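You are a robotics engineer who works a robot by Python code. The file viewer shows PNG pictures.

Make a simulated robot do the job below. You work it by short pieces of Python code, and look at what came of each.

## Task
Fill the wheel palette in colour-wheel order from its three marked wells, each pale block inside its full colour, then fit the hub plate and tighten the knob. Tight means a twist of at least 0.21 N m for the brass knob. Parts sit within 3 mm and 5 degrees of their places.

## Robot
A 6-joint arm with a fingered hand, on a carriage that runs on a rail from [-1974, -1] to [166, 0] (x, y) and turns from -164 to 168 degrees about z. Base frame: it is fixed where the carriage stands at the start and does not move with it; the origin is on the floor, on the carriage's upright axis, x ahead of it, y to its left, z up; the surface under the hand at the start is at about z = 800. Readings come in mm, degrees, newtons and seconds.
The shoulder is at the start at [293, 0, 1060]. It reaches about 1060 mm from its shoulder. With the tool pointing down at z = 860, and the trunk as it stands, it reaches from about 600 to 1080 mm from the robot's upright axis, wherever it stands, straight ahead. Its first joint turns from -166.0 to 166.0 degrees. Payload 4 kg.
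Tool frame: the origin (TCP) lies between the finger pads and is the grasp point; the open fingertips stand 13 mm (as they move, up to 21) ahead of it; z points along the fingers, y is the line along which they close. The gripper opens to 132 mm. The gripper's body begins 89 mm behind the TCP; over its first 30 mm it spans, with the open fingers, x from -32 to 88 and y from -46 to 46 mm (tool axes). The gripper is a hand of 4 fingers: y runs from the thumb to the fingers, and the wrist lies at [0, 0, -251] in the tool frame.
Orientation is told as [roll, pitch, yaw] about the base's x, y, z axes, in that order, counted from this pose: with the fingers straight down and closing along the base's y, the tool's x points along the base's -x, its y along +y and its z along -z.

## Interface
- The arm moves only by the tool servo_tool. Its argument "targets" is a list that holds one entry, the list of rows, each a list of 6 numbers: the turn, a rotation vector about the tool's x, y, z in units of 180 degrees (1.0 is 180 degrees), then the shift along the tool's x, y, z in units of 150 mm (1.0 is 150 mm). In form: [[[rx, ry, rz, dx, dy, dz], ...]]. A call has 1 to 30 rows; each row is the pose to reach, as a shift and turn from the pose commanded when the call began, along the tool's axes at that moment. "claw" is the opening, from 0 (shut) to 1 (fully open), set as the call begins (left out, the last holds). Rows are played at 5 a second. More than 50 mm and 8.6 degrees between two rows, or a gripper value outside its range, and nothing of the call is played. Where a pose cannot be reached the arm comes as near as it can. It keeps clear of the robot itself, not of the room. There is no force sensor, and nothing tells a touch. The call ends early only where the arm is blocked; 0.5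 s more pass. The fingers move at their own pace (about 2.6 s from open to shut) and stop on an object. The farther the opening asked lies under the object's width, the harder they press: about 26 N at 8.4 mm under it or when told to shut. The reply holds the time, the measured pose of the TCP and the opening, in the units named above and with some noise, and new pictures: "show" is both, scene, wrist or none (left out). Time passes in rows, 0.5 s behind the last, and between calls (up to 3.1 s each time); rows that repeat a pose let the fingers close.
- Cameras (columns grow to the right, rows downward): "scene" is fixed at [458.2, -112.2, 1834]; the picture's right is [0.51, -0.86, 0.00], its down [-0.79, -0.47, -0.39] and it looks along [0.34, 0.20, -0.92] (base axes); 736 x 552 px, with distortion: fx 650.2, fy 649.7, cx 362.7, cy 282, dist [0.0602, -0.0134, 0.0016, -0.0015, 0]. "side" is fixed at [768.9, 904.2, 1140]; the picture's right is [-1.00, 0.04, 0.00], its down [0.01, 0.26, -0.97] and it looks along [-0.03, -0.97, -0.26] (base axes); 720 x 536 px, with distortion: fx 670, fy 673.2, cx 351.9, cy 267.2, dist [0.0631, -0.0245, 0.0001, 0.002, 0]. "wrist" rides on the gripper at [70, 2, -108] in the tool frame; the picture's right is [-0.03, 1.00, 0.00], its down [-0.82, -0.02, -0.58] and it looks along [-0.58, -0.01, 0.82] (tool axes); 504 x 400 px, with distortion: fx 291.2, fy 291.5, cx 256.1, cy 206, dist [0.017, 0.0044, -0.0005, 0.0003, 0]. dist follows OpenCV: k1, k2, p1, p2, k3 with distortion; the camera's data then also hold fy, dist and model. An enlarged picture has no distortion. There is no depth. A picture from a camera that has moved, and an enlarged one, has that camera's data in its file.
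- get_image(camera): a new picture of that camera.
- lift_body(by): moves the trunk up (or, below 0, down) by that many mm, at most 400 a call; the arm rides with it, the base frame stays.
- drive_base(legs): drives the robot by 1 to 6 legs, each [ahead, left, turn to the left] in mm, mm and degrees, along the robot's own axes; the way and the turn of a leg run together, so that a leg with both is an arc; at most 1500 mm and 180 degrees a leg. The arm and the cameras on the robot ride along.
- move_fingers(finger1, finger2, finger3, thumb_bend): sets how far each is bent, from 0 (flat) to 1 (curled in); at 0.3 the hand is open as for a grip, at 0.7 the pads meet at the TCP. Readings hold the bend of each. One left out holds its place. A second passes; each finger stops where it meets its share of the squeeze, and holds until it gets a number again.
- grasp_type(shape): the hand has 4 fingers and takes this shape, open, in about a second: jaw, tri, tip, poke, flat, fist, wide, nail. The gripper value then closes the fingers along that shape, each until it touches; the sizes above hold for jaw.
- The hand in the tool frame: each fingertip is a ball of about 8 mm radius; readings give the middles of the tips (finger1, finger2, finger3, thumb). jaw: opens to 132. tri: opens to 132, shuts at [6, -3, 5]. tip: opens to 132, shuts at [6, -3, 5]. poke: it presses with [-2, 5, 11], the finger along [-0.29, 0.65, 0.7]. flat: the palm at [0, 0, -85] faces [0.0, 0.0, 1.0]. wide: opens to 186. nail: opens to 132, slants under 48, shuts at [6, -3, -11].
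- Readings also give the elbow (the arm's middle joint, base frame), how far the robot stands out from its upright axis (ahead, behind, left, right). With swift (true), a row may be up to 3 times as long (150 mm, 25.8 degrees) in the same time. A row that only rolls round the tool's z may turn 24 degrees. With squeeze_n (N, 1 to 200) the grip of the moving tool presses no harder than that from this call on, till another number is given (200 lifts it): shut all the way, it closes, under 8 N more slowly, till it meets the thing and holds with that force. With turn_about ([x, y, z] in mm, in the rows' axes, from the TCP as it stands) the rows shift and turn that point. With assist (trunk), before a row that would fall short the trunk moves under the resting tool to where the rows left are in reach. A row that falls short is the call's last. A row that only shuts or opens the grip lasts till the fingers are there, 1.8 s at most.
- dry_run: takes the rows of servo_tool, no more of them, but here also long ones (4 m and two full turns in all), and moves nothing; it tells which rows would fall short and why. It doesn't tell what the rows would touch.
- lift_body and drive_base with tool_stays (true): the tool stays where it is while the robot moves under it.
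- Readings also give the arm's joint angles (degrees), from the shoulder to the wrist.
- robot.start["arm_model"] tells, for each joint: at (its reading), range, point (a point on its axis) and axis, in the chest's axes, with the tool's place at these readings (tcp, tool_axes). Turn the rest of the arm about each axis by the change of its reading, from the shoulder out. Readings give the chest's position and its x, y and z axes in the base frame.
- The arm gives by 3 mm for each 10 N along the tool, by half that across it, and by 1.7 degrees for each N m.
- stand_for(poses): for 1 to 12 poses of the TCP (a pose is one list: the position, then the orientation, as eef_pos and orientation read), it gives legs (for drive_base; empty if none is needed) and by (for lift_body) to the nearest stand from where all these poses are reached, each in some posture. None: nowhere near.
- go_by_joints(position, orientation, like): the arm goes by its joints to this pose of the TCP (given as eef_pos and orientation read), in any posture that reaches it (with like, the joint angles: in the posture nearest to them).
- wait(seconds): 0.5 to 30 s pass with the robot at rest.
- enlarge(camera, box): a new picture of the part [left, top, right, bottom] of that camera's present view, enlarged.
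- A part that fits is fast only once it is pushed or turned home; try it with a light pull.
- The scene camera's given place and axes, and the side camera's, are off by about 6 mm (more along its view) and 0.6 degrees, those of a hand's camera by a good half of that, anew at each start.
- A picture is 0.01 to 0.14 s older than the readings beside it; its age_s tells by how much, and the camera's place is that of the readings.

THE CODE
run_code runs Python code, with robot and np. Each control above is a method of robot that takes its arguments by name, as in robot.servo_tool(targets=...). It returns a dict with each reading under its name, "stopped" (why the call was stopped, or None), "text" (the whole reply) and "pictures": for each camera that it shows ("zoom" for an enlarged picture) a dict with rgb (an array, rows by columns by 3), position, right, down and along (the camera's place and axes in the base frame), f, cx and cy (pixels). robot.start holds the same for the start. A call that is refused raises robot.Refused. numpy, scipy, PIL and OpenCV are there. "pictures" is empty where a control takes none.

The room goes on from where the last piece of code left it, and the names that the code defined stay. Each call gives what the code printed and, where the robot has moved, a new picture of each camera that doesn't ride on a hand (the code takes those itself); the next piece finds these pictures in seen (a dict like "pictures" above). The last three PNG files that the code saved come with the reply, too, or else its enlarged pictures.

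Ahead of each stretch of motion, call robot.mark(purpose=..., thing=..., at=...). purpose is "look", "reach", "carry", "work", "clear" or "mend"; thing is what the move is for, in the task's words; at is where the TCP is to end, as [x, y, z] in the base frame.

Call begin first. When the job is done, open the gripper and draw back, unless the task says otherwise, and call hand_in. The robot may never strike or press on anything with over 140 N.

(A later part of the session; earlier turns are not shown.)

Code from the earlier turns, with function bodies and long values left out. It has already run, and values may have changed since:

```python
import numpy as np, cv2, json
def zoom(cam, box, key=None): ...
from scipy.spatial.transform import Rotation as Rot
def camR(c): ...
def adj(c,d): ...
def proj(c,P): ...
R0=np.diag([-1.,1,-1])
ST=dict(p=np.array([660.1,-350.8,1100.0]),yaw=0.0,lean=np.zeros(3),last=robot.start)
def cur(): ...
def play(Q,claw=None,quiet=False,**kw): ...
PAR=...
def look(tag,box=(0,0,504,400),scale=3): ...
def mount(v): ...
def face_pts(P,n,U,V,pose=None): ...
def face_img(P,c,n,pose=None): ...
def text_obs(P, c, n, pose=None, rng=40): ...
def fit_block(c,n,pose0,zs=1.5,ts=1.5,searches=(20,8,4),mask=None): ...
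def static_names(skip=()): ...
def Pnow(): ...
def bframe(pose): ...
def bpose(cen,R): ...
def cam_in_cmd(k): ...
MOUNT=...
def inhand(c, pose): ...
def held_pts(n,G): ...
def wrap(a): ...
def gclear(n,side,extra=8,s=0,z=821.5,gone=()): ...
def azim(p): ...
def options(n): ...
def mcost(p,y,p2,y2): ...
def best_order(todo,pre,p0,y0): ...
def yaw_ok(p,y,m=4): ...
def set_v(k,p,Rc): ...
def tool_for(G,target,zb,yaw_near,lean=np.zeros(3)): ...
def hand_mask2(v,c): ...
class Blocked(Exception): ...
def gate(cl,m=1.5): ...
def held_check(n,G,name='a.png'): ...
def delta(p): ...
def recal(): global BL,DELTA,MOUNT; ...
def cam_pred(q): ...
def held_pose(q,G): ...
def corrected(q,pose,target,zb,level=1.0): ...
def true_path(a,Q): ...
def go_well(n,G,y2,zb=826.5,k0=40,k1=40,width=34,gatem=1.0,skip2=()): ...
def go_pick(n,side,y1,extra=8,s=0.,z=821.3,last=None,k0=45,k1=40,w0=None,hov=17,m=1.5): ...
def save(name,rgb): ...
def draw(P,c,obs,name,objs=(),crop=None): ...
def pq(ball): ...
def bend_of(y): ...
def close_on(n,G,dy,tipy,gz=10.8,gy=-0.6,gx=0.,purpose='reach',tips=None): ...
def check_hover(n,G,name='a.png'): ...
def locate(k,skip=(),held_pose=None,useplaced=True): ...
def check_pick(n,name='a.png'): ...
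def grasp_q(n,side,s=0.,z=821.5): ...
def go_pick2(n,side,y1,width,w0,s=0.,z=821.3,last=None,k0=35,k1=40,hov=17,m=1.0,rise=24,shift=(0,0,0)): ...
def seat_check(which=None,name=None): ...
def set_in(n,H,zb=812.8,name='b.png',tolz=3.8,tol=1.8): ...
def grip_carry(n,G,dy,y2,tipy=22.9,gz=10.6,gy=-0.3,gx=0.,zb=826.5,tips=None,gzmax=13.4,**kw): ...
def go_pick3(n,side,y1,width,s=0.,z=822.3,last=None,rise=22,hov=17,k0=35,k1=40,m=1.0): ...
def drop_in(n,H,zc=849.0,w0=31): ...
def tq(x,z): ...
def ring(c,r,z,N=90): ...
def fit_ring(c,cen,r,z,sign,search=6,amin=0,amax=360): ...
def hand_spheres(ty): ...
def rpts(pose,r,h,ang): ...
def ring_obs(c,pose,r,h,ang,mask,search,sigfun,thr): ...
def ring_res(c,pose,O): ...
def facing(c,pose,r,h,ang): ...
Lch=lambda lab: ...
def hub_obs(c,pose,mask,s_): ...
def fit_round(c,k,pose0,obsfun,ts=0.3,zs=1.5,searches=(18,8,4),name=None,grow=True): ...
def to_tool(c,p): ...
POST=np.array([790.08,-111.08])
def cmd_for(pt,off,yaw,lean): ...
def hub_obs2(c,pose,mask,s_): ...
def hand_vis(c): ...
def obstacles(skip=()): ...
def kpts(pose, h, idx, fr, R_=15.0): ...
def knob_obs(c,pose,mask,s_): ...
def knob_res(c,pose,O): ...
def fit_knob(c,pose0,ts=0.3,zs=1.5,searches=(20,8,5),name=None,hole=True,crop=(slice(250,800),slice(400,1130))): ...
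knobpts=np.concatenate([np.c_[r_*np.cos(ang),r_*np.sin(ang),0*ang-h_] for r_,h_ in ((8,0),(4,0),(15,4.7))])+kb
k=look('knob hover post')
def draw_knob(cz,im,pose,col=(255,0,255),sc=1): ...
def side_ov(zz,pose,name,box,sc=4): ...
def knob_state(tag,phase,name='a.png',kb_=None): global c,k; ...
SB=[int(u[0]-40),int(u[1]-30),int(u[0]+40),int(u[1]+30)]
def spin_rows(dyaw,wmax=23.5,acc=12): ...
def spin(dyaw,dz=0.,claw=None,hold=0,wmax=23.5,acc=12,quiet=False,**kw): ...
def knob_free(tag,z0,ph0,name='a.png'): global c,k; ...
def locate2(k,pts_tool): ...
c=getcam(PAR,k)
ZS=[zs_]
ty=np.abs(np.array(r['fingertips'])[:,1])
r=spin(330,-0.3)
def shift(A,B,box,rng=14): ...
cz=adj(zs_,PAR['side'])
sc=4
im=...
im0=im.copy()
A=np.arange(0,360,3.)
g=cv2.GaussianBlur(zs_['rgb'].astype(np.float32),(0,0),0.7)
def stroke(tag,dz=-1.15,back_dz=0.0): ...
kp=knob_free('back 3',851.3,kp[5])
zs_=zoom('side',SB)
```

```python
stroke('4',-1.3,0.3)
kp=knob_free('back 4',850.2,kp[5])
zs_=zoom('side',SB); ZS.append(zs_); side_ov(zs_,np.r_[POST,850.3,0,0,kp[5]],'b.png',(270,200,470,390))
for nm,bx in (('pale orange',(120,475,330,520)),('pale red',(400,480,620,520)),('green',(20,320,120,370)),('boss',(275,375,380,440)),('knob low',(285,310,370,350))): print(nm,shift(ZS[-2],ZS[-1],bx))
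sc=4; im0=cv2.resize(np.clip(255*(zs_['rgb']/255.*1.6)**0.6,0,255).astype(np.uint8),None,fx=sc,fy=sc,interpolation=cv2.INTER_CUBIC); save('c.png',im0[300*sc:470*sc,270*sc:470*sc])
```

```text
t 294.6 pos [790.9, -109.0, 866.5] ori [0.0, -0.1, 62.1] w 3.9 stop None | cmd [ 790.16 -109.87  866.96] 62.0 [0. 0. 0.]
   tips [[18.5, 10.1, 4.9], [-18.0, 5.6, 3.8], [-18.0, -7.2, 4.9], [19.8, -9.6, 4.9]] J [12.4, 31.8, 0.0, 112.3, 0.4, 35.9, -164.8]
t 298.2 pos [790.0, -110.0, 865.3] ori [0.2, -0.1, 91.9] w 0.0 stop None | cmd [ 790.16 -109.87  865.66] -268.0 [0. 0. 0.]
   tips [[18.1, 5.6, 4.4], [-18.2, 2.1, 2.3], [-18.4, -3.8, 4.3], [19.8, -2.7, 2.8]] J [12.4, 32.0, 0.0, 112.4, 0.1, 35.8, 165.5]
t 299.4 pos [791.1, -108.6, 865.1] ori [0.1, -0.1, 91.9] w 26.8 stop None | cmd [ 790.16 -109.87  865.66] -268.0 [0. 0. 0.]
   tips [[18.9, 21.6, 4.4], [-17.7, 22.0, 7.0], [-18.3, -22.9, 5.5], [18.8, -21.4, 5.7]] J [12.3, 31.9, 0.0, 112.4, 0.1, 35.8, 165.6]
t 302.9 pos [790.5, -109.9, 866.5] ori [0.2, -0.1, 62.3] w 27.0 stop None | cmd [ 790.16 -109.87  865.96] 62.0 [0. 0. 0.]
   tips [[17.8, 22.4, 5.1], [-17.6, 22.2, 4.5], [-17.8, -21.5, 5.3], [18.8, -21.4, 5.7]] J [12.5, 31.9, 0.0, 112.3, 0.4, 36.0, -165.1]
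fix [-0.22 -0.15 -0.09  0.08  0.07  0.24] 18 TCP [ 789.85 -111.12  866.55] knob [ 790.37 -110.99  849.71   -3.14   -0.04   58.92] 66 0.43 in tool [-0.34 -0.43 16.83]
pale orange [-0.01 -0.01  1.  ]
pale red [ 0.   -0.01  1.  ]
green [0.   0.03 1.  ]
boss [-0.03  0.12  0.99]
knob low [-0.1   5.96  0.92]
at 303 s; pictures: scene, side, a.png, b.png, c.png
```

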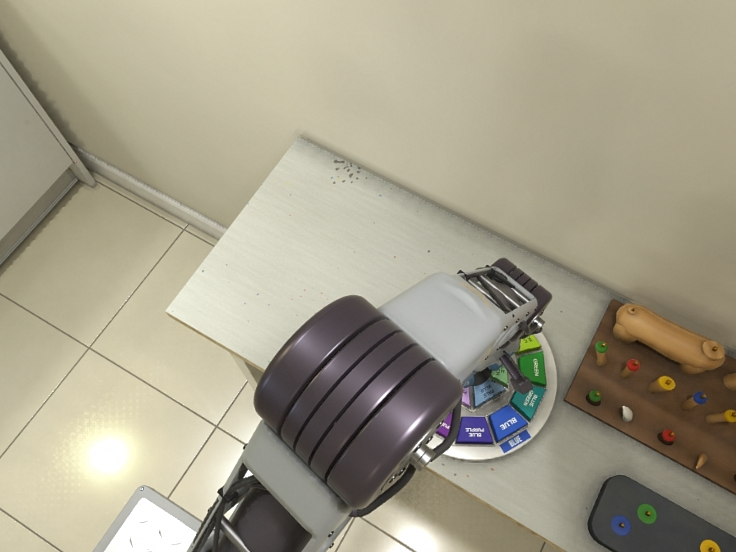

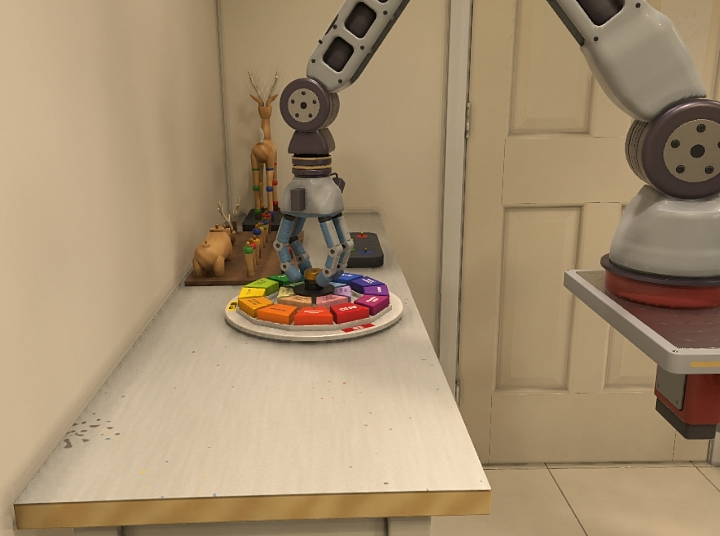

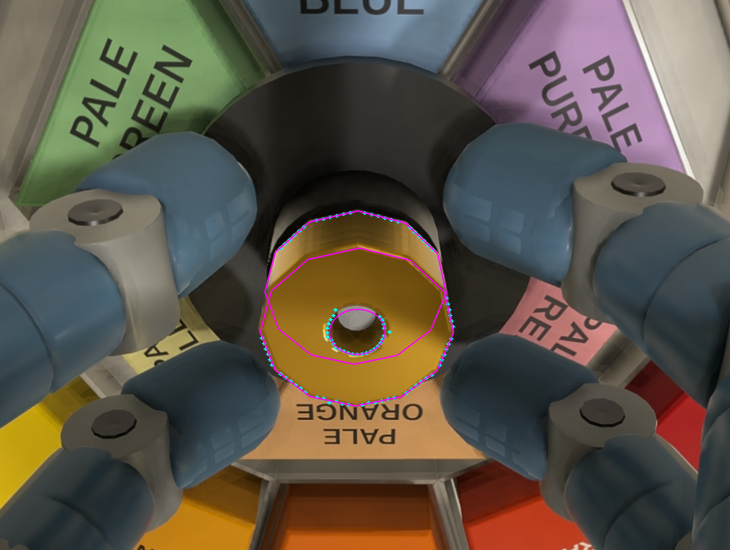

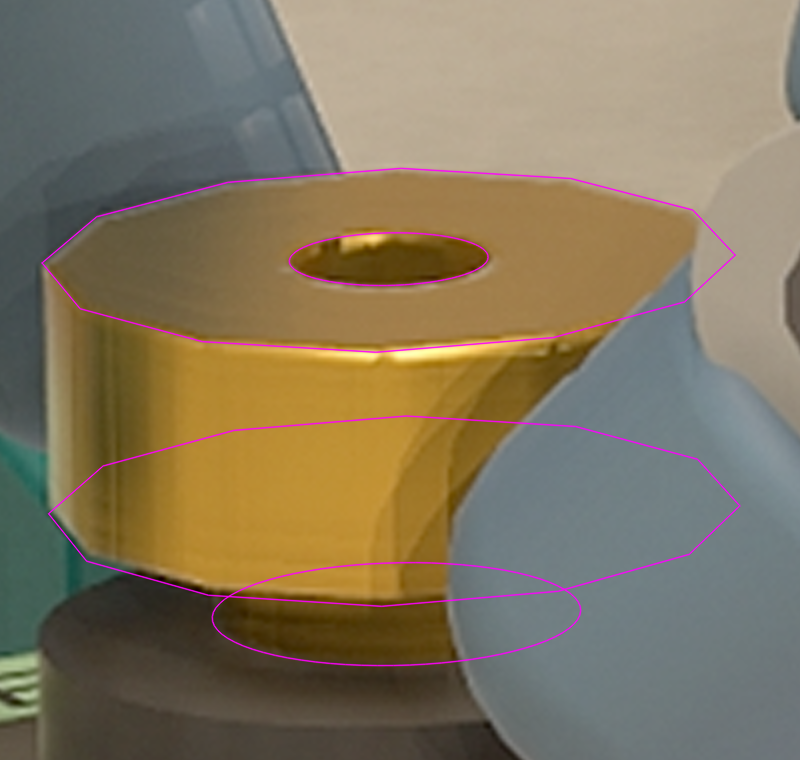

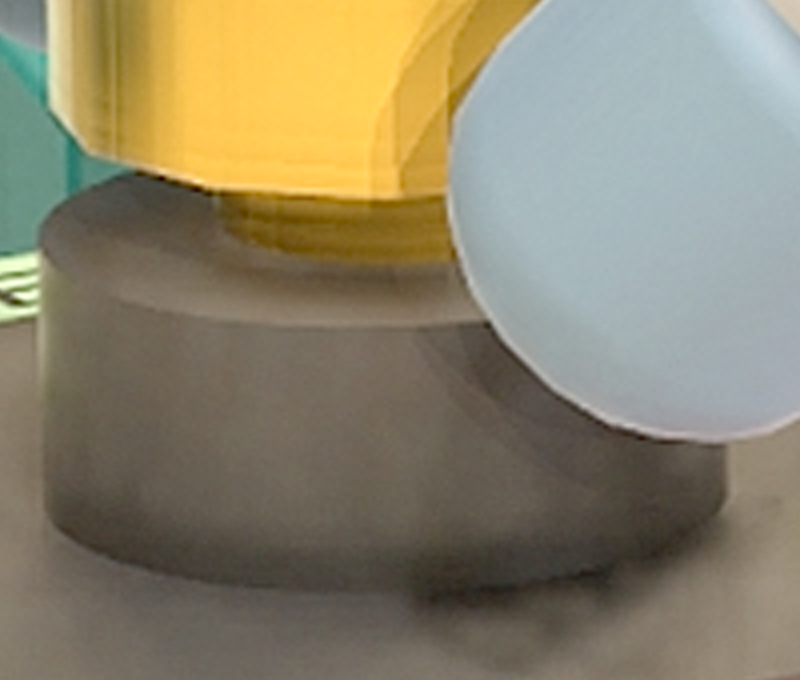

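```python
TQ=[]
def measure(tag,ph,name='a.png'):
    global k,c,zs_
    r=ST['last']; k=look(tag); c,info=locate2(k,np.r_[knobpts,knobpts-[0,0,11]])
    Rt=camR(c).T@MOUNT[1]; pt=c['position']-Rt@MOUNT[0]
    yaw_cam=Rot.from_matrix(Rt@R0).as_euler('xyz',degrees=True)[2]
    best=None
    for dph in (0,7,-7,14):
        o=fit_knob(c,[*POST,850.2,0,0,ph+dph],ts=0.2,zs=0.4,searches=(8,5),hole=False)
        if best is None or o[1]/(0.3+o[2])>best[1]/(0.3+best[2]): best=o
    pose,n,med=fit_knob(c,best[0],ts=0.2,zs=0.4,searches=(5,),hole=False,name=name)
    zs_=zoom('side',SB); sh=[shift(ZS[-1],zs_,bx) for bx in ((120,490,330,520),(400,490,620,520),(20,320,120,370))]
    y=cur()[3]; J=r['joint angles']
    print('%s cmd %.1f lag read %.2f cam %.2f J6lag %.2f | knob phase %.1f (in hand %.1f) n %d med %.2f | TCP %s | pal %s'%(tag,y,wrap(r['orientation'][2]-y),wrap(yaw_cam-y),-(J[6]+J[0]+J[4]*np.cos(np.radians(J[5]))+y+90),pose[5],(pose[5]-y)%30,n,med,np.round(pt,1),[None if s is None else float(s[0]) for s in sh]))
    TQ.append((y,r['orientation'][2],yaw_cam,pose[5])); return pose[5]
t=cur(); t[2]-=0.3
r=play([t],claw=0,squeeze_n=16)
r=spin(-96,-0.5)
ph=measure('final a',kp[5]-96)
sc=4; im0=cv2.resize(np.clip(255*(zs_['rgb']/255.*1.6)**0.6,0,255).astype(np.uint8),None,fx=sc,fy=sc,interpolation=cv2.INTER_CUBIC); save('c.png',im0[270*sc:440*sc,270*sc:470*sc])
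```

```text
t 304.4 pos [791.0, -108.6, 865.1] ori [0.4, -0.2, 62.1] w 1.7 stop None | cmd [ 790.16 -109.87  865.66] 62.0 [0. 0. 0.]
   tips [[17.7, 6.6, 3.8], [-17.8, 5.5, 4.1], [-18.3, -6.7, 4.4], [18.8, -3.9, 3.2]] J [12.5, 32.0, 0.0, 112.4, 0.4, 35.9, -164.8]
t 306.1 pos [790.4, -109.8, 862.4] ori [0.1, -0.1, -34.3] w 0.1 stop None | cmd [ 790.16 -109.87  865.16] -34.0 [0. 0. 0.]
   tips [[18.9, 4.3, 3.9], [-18.1, 1.4, 2.8], [-17.7, -5.8, 4.7], [19.9, -0.2, 2.0]] J [12.4, 32.1, 0.0, 112.4, 0.2, 35.5, -68.3]
final a cmd -34.0 lag read -0.30 cam -0.06 J6lag -0.26 | knob phase -26.0 (in hand 8.0) n 7 med 0.01 | TCP [ 791.1 -110.1  864.2] | pal [0.0, -0.02, -0.06]
at 306 s; pictures: scene, side, a.png, c.png
```

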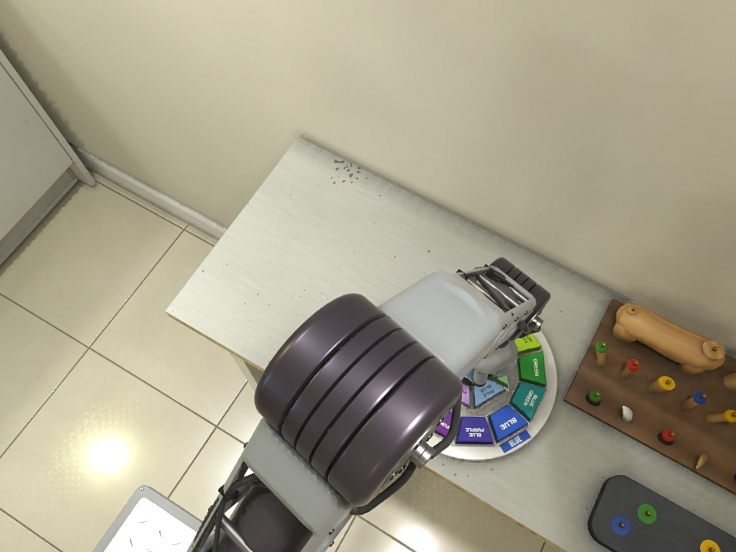

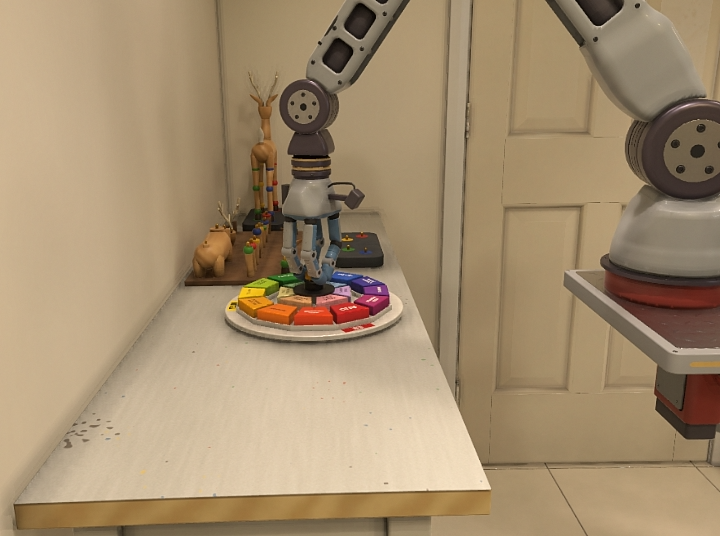

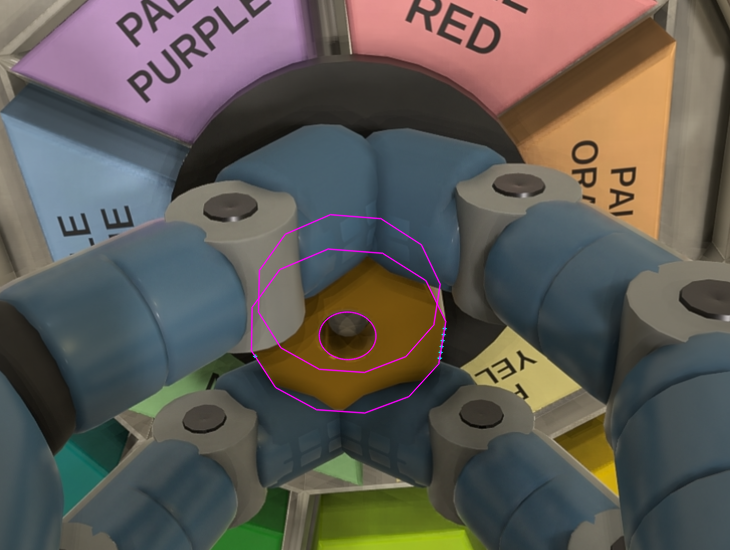

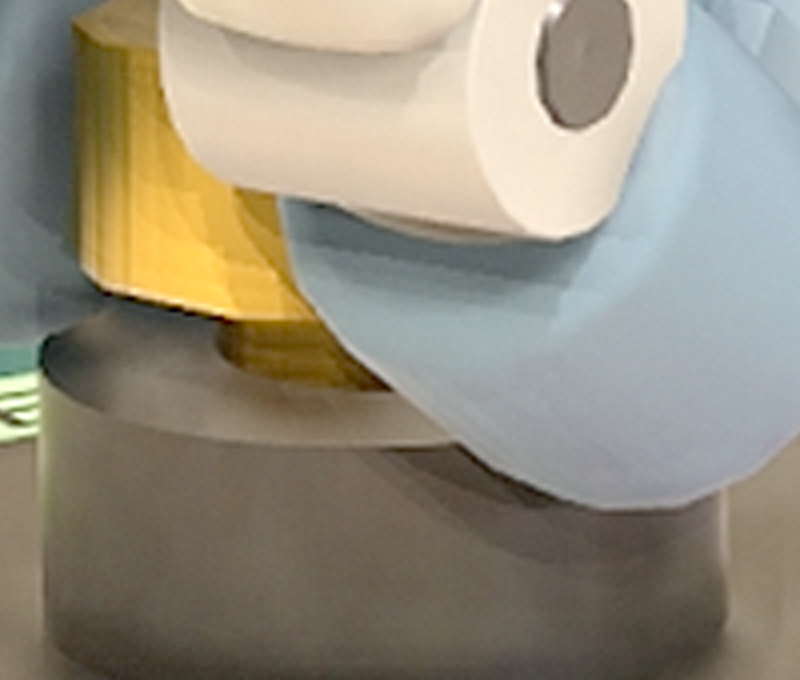

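```python
inh0=(ph-cur()[3])%30
for i in range(5):
    r=spin(-20,-0.07,wmax=10,acc=10,quiet=True)
    ph=measure('final b%d'%i,ph-20); print('   ',r['fingertips'],r['stopped'])
    lag=wrap(TQ[-1][2]-TQ[-1][0]); lr=wrap(TQ[-1][1]-TQ[-1][0]); slip=((ph-cur()[3])-inh0+15)%30-15
    if (lag+lr)/2>0.25 or abs(slip)>3 or r['stopped']: break
```

```text
final b0 cmd -54.0 lag read -0.10 cam -0.05 J6lag -0.16 | knob phase -46.2 (in hand 7.8) n 8 med 0.08 | TCP [ 791.9 -110.8  864.5] | pal [0.0, -0.01, -0.03]
    [[17.7, 5.7, 4.1], [-18.8, 0.2, 2.8], [-17.7, -5.8, 4.7], [20.9, -1.3, 2.5]] None
final b1 cmd -74.0 lag read 0.10 cam -0.06 J6lag 0.06 | knob phase -65.5 (in hand 8.5) n 8 med 0.11 | TCP [ 791.8 -111.4  864.3] | pal [0.02, -0.01, 0.03]
    [[17.7, 5.7, 4.1], [-18.8, 0.2, 2.8], [-17.9, -4.6, 4.0], [20.2, 0.2, 2.5]] None
final b2 cmd -94.0 lag read -0.20 cam -0.20 J6lag -0.28 | knob phase -85.7 (in hand 8.3) n 8 med 0.02 | TCP [ 791.7 -111.8  865.2] | pal [0.03, -0.0, 0.01]
    [[17.8, 4.1, 5.5], [-18.8, 0.2, 2.8], [-17.9, -4.6, 4.0], [22.0, -0.9, 2.1]] None
final b3 cmd -114.0 lag read -0.20 cam -0.18 J6lag -0.14 | knob phase -104.9 (in hand 9.1) n 10 med 0.05 | TCP [ 791.2 -112.2  865. ] | pal [0.05, -0.01, 0.06]
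    [[18.4, 5.5, 4.7], [-18.8, 0.2, 2.8], [-17.9, -4.6, 4.0], [20.8, -0.1, 2.0]] None
final b4 cmd -134.0 lag read -0.20 cam -0.16 J6lag -0.18 | knob phase -123.4 (in hand 10.6) n 9 med 0.04 | TCP [ 790.5 -112.8  864.9] | pal [0.05, -0.01, 0.1]
    [[18.4, 5.5, 4.7], [-18.6, 0.3, 3.4], [-17.9, -4.6, 4.0], [20.8, -0.1, 2.0]] None
at 311 s; pictures: scene, side, a.png
```

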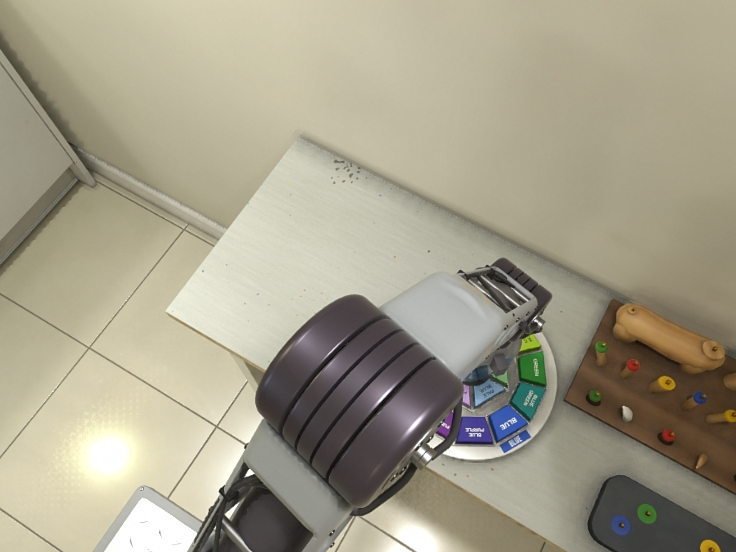

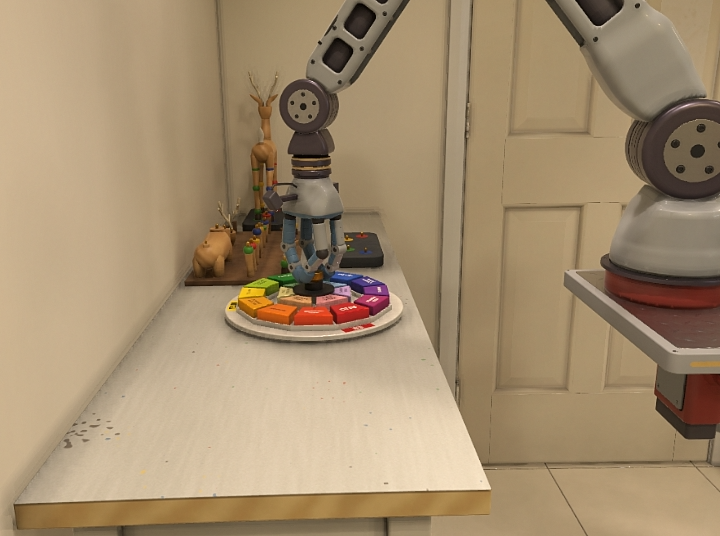

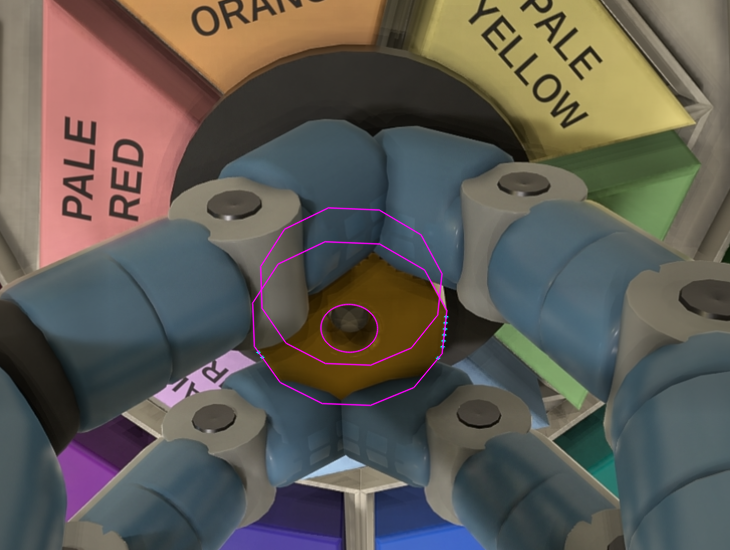

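```python
sc=4; im0=cv2.resize(np.clip(255*(zs_['rgb']/255.*1.6)**0.6,0,255).astype(np.uint8),None,fx=sc,fy=sc,interpolation=cv2.INTER_CUBIC); save('c.png',im0[250*sc:440*sc,270*sc:470*sc])
side_ov(zs_,np.r_[POST,849.7,0,0,ph],'b.png',(270,230,470,420))
print(shift(ZS[-1],zs_,(275,390,380,440)))
```

```text
[-0.7   2.43  0.92]
at 311 s; pictures: c.png, b.png
```

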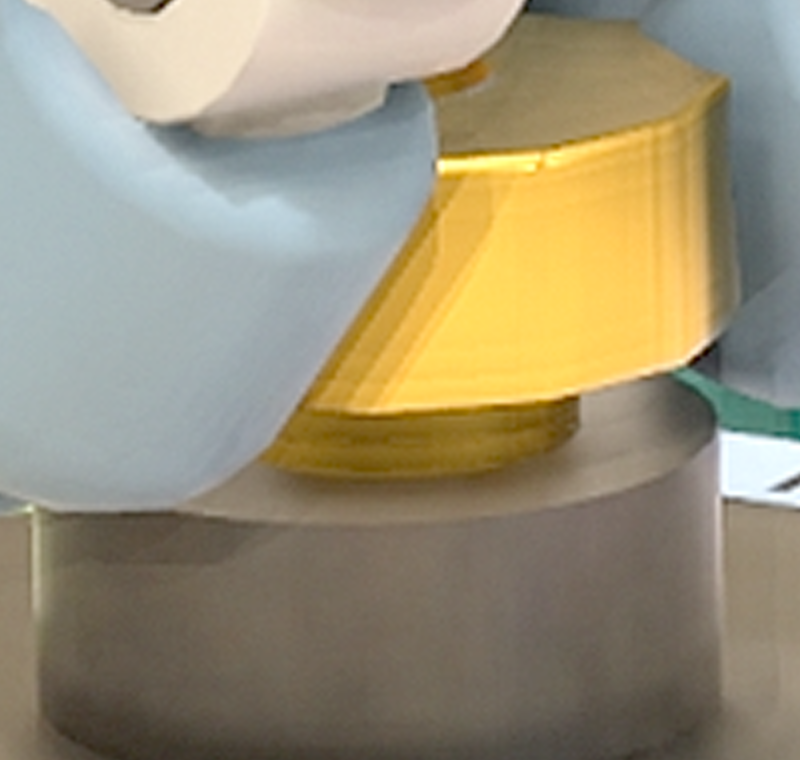

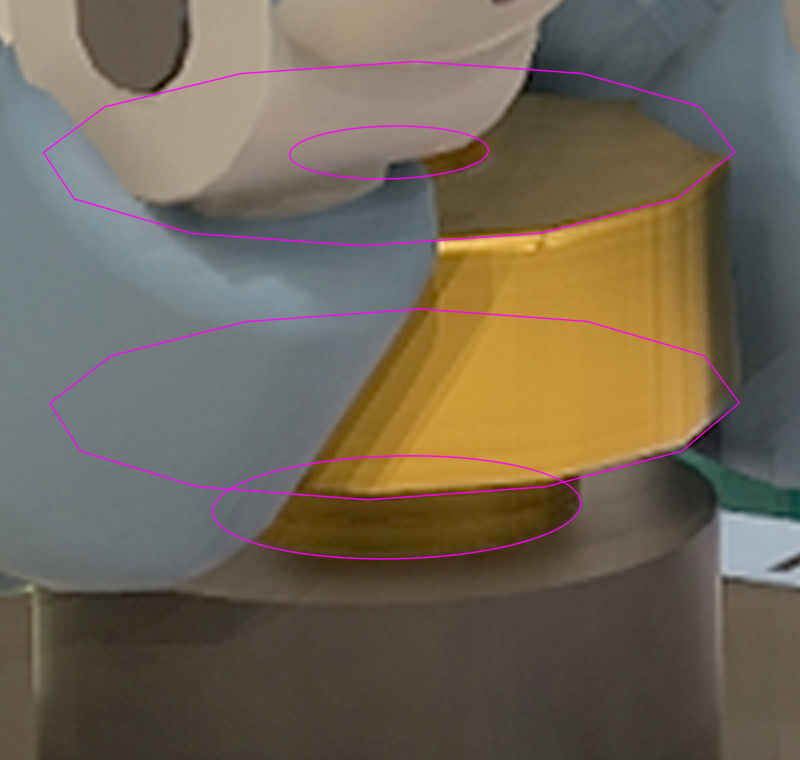

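```python
inh0=(ph-cur()[3])%30
for i in range(3):
    r=spin(-16,-0.05,wmax=8,acc=8,quiet=True)
    ph=measure('final c%d'%i,ph-15); print('   ',r['fingertips'],r['stopped'])
    lag=wrap(TQ[-1][2]-TQ[-1][0]); lr=wrap(TQ[-1][1]-TQ[-1][0]); slip=((ph-cur()[3])-inh0+15)%30-15
    if (lag+lr)/2>0.2 or abs(slip)>4 or r['stopped']: break
```

```text
final c0 cmd -150.0 lag read 0.20 cam 0.49 J6lag 0.32 | knob phase -134.5 (in hand 15.5) n 11 med 0.10 | TCP [ 789.8 -111.7  865.3] | pal [0.05, 0.0, -0.03]
    [[17.3, 5.0, 4.6], [-18.5, 1.8, 3.1], [-18.0, -3.5, 4.4], [21.2, -1.1, 2.0]] None
at 312 s; pictures: scene, side, a.png
```

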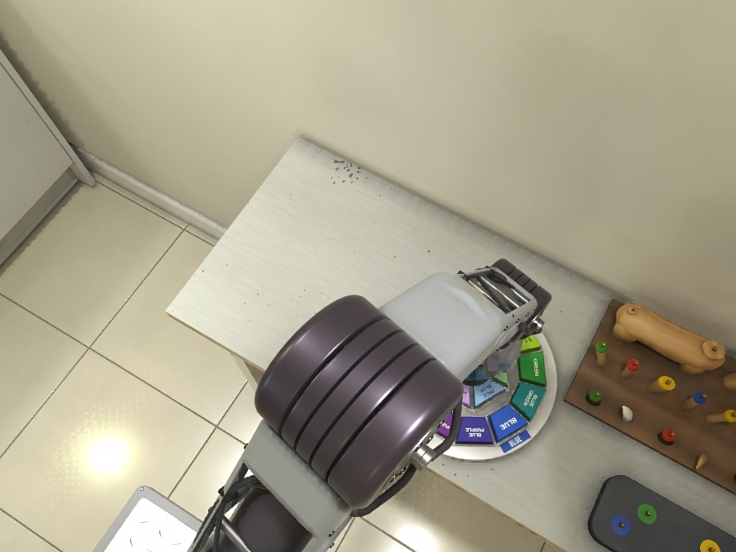

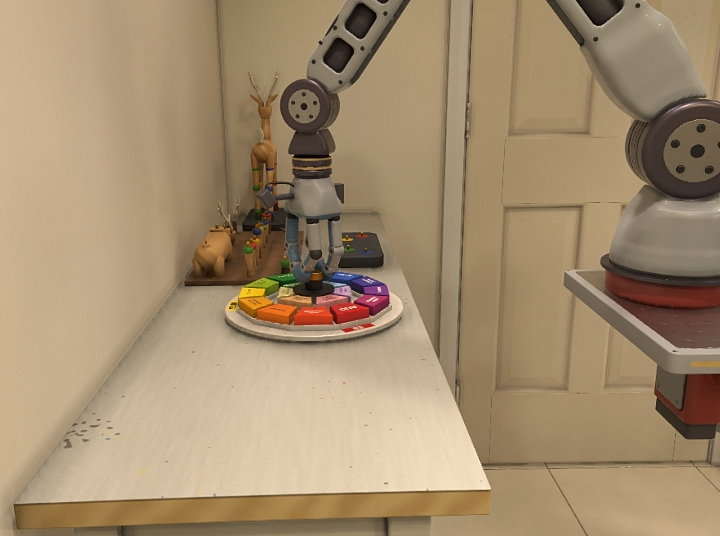

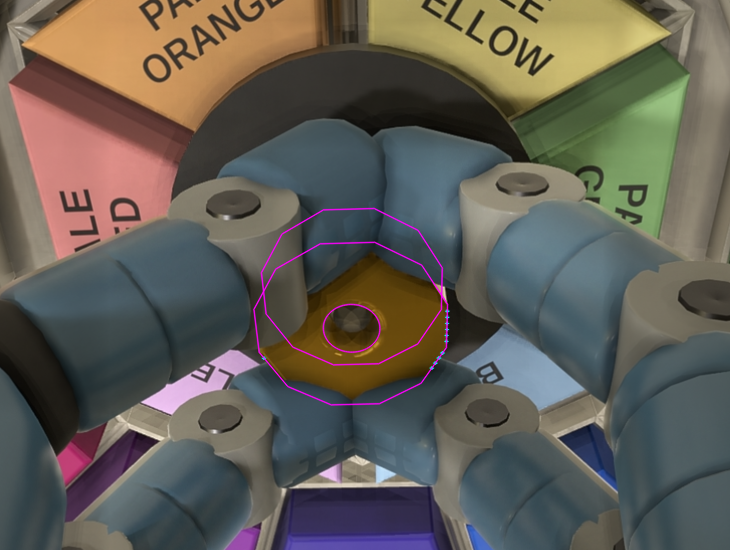

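```python
r=spin(-9,-0.02,wmax=4.5,acc=4.5,quiet=True)
ph=measure('final d',ph-4); print('   ',r['fingertips'],r['stopped'],r['orientation'],r['eef_pos'])
```

```text
final d cmd -159.0 lag read 0.20 cam 0.18 J6lag 0.26 | knob phase -138.0 (in hand 21.0) n 11 med 0.10 | TCP [ 789.7 -111.5  865.2] | pal [0.04, -0.02, -0.02]
    [[17.3, 5.0, 4.6], [-18.3, 3.5, 3.5], [-18.2, -1.4, 3.5], [21.2, -1.1, 2.0]] None [0.2, -0.1, -158.8] [790.5, -110.8, 864.4]
at 313 s; pictures: scene, side, a.png
```

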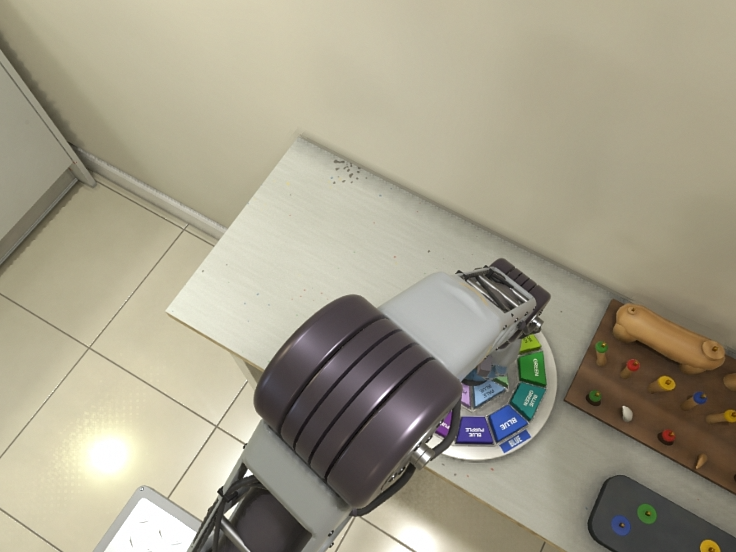

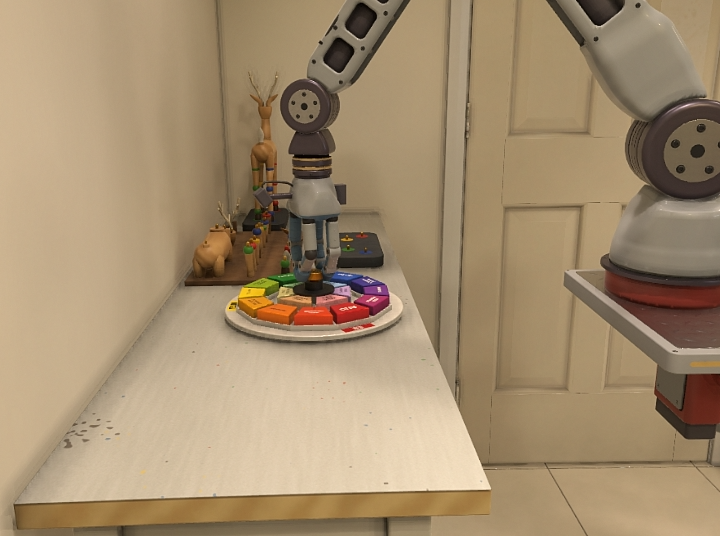

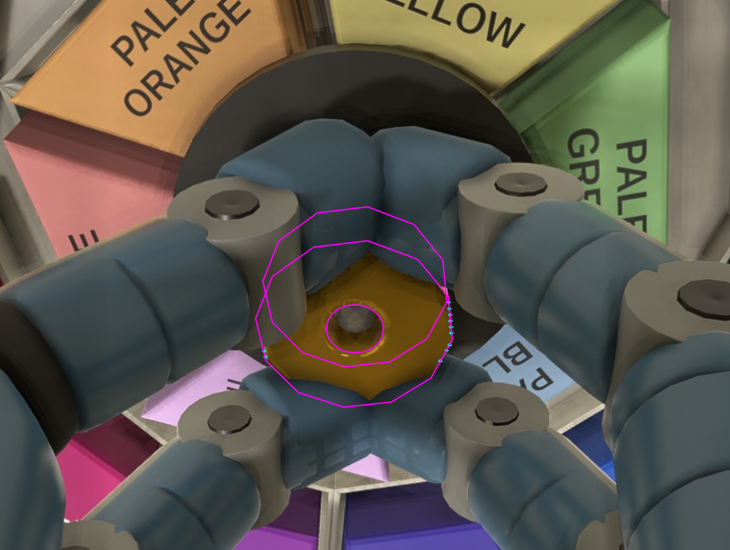

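```python
r=spin(-14,-0.02,wmax=5,acc=5,quiet=True)
ph=measure('final e',ph-4); print('   ',r['fingertips'],r['stopped'],r['orientation'],r['eef_pos'])
sc=4; im0=cv2.resize(np.clip(255*(zs_['rgb']/255.*1.2)**0.7,0,255).astype(np.uint8),None,fx=sc,fy=sc,interpolation=cv2.INTER_CUBIC); save('c.png',im0[230*sc:420*sc,270*sc:470*sc])
```

```text
final e cmd -173.0 lag read 0.40 cam 0.46 J6lag 0.42 | knob phase -147.5 (in hand 25.5) n 15 med 0.23 | TCP [ 789.9 -111.8  865.1] | pal [0.03, -0.04, 0.09]
    [[17.3, 5.0, 4.6], [-17.8, 5.1, 5.3], [-18.5, -1.5, 2.3], [21.2, -1.1, 2.0]] None [0.0, -0.3, -172.6] [790.6, -110.8, 864.3]
at 314 s; pictures: scene, side, a.png, c.png
```

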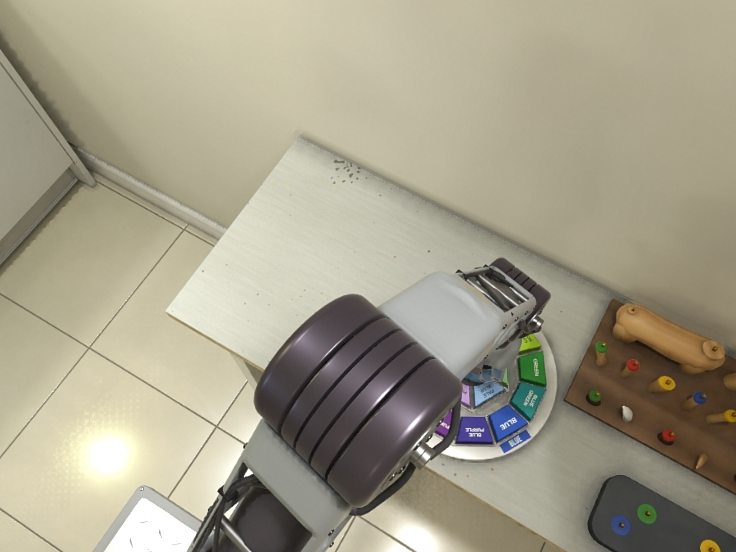

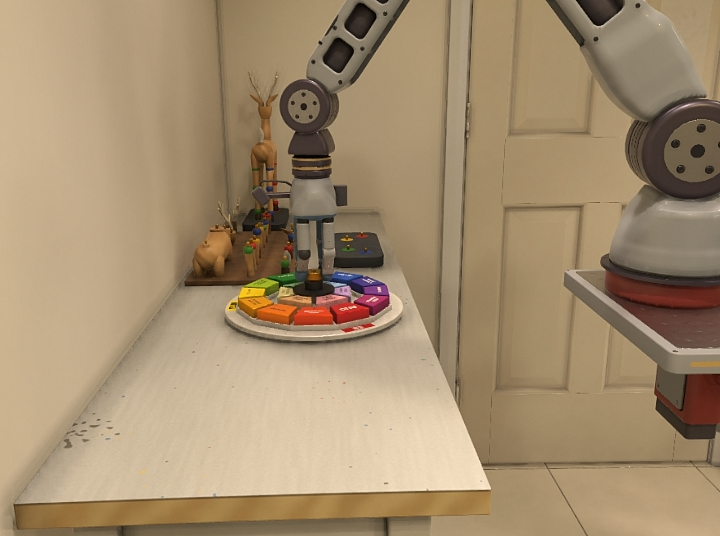

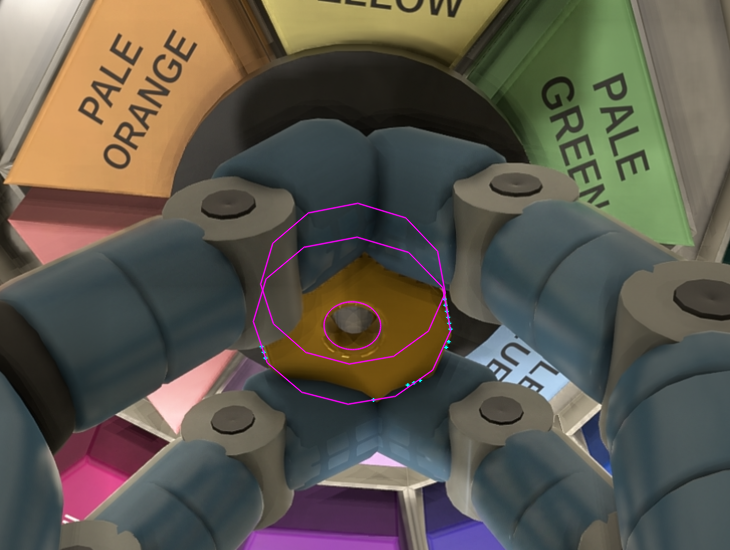

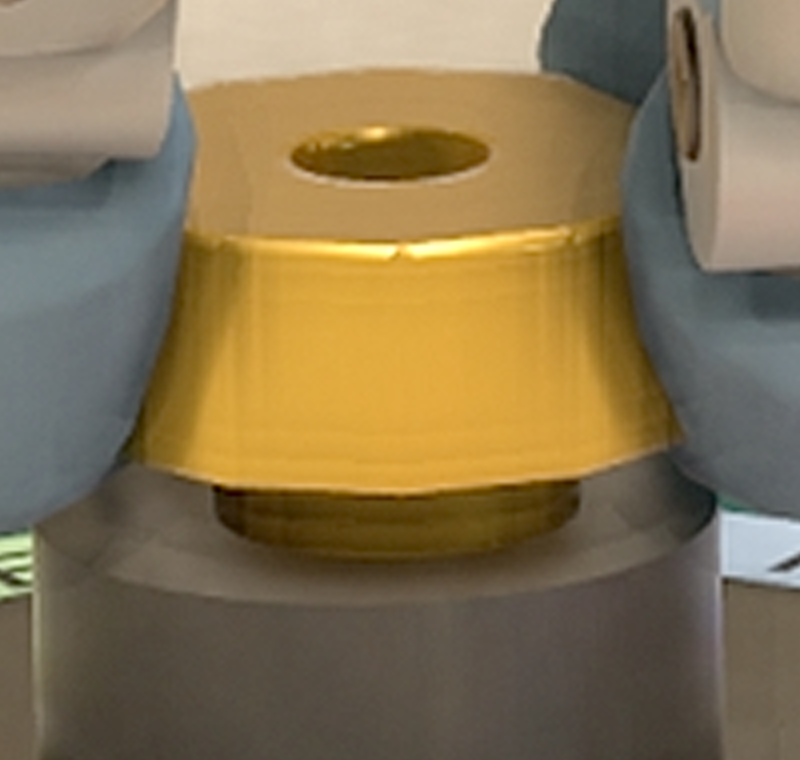

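```python
r=spin(-18,-0.04,wmax=6,acc=6,quiet=True)
ph=measure('final f',ph-10); print('   ',r['fingertips'],r['stopped'],r['orientation'],r['eef_pos'])
sc=4; im0=cv2.resize(np.clip(255*(zs_['rgb']/255.*1.2)**0.7,0,255).astype(np.uint8),None,fx=sc,fy=sc,interpolation=cv2.INTER_CUBIC); save('c.png',im0[230*sc:420*sc,270*sc:470*sc])
```

```text
final f cmd -191.0 lag read 0.30 cam 0.45 J6lag 0.34 | knob phase -159.2 (in hand 1.8) n 9 med 0.11 | TCP [ 789.4 -111.9  864.7] | pal [0.02, -0.03, 0.05]
    [[18.0, 4.0, 3.9], [-17.5, 7.4, 4.5], [-18.3, 0.5, 1.3], [20.4, -2.2, 2.1]] None [0.3, -0.1, 169.3] [790.8, -110.6, 864.1]
at 315 s; pictures: scene, side, a.png, c.png
```

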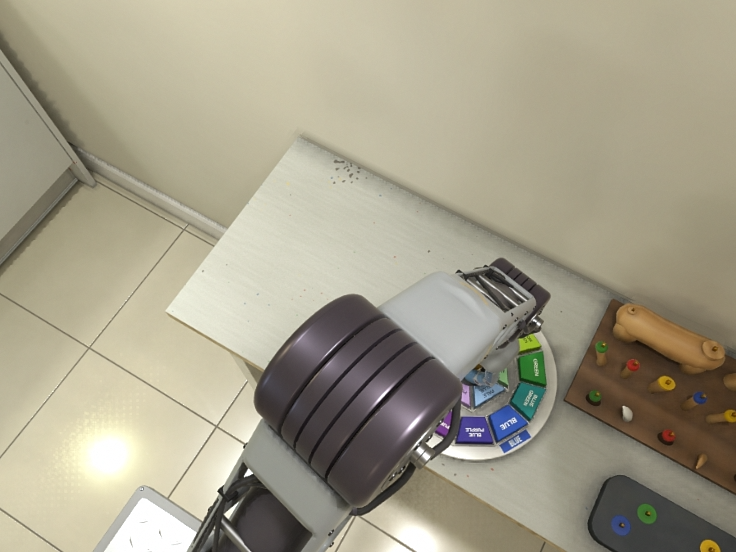

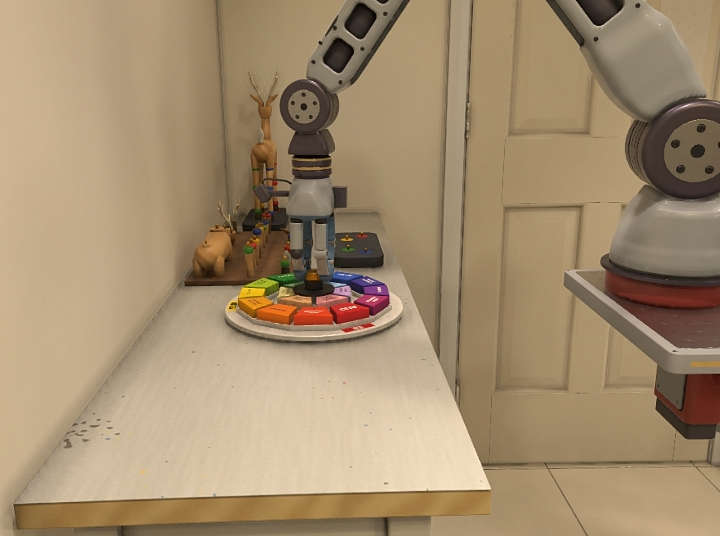

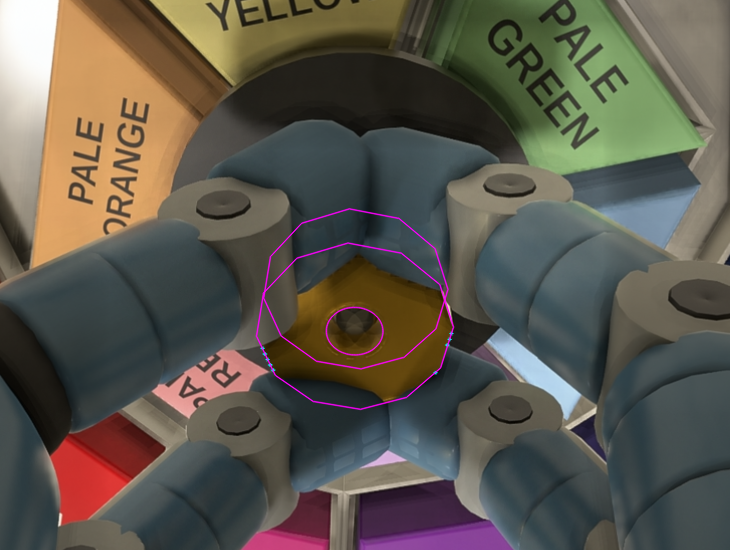

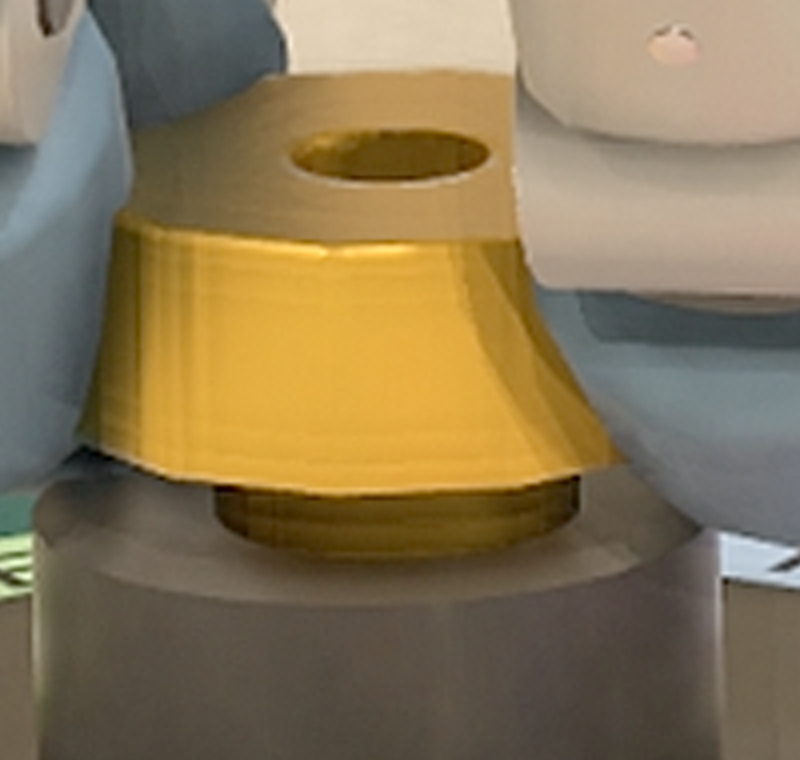

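```python
r=spin(-22,-0.05,wmax=6,acc=6,quiet=True)
ph=measure('final g',ph-12); print('   ',r['fingertips'],r['stopped'],r['orientation'],r['eef_pos'])
sc=4; im0=cv2.resize(np.clip(255*(zs_['rgb']/255.*1.2)**0.7,0,255).astype(np.uint8),None,fx=sc,fy=sc,interpolation=cv2.INTER_CUBIC); save('c.png',im0[230*sc:420*sc,270*sc:470*sc])
```

```text
final g cmd -213.0 lag read 1.00 cam 0.97 J6lag 0.86 | knob phase -172.7 (in hand 10.3) n 10 med 0.13 | TCP [ 790.1 -111.4  865. ] | pal [0.01, -0.07, -0.05]
    [[17.0, 3.0, 4.3], [-17.6, 7.8, 5.1], [-17.9, 1.7, 1.4], [20.6, -2.7, 2.6]] None [0.3, 0.0, 148.0] [791.0, -110.4, 864.4]
at 316 s; pictures: scene, side, a.png, c.png
```

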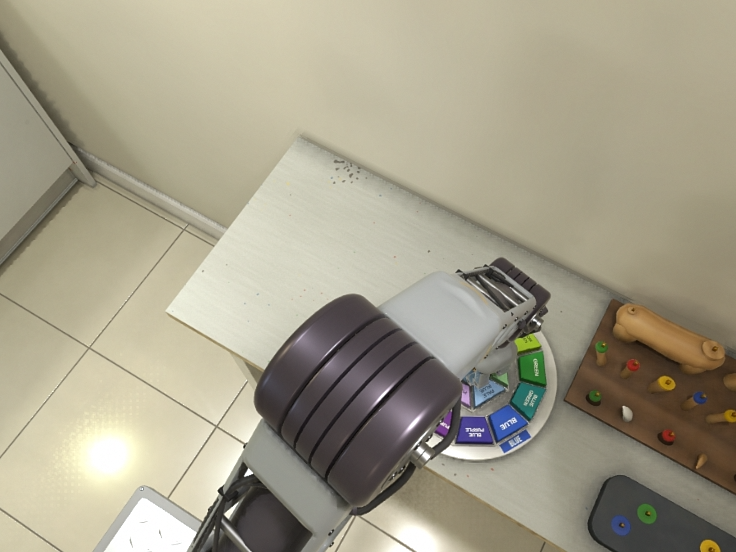

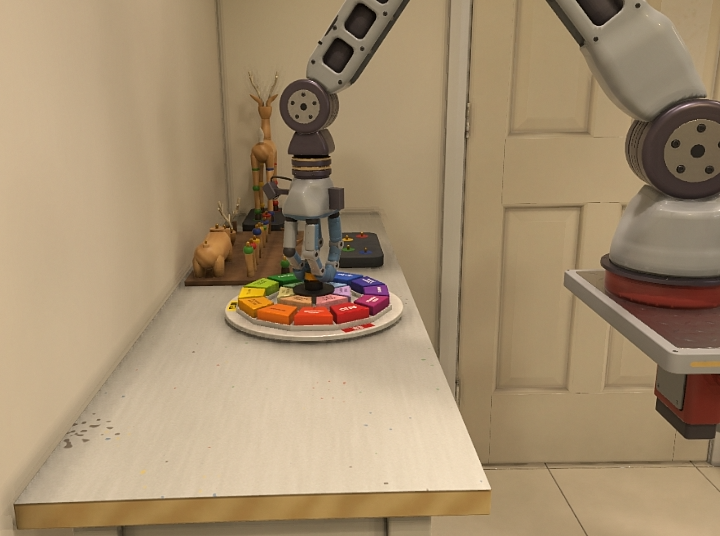

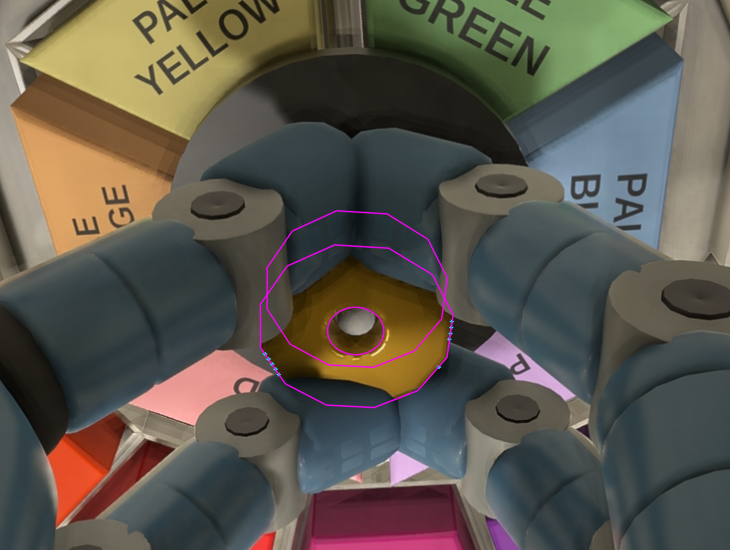

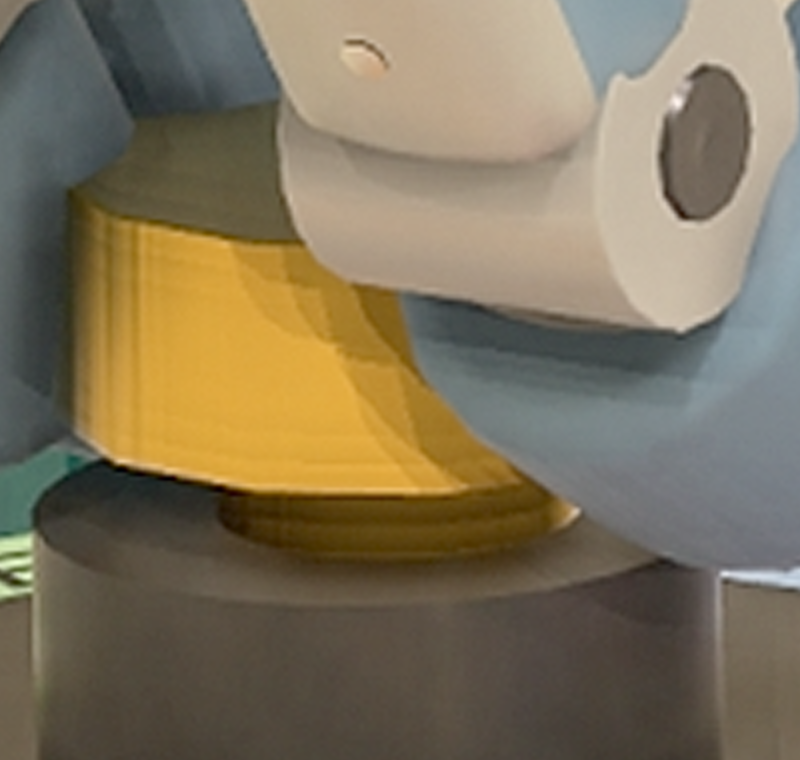

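```python
robot.mark(purpose='clear',thing='brass knob',at=[760.,-110.,1000.])
r=play([cur()],claw=40/132)
ph=measure('released',ph); print('   ',r['fingertips'],r['orientation'],r['eef_pos'])
sc=4; im0=cv2.resize(np.clip(255*(zs_['rgb']/255.*1.2)**0.7,0,255).astype(np.uint8),None,fx=sc,fy=sc,interpolation=cv2.INTER_CUBIC); save('c.png',im0[230*sc:420*sc,270*sc:470*sc])
```

```text
t 317.1 pos [791.7, -109.3, 863.7] ori [0.2, 0.0, 147.0] w 40.9 stop None | cmd [ 790.16 -109.87  864.63] -213.0 [0. 0. 0.]
   tips [[18.1, 28.9, 4.7], [-18.2, 27.5, 5.8], [-17.8, -28.9, 5.4], [17.3, -28.3, 4.3]] J [12.4, 32.0, 0.0, 112.4, -0.1, 35.6, 110.7]
released cmd -213.0 lag read 0.00 cam 0.03 J6lag -0.02 | knob phase -173.7 (in hand 9.3) n 62 med 0.38 | TCP [ 790.4 -111.3  865. ] | pal [-0.04, -0.08, -0.08]
    [[18.1, 28.9, 4.7], [-18.2, 27.5, 5.8], [-17.8, -28.9, 5.4], [17.3, -28.3, 4.3]] [0.2, 0.0, 147.0] [791.7, -109.3, 863.7]
at 317 s; pictures: scene, side, a.png, c.png
```

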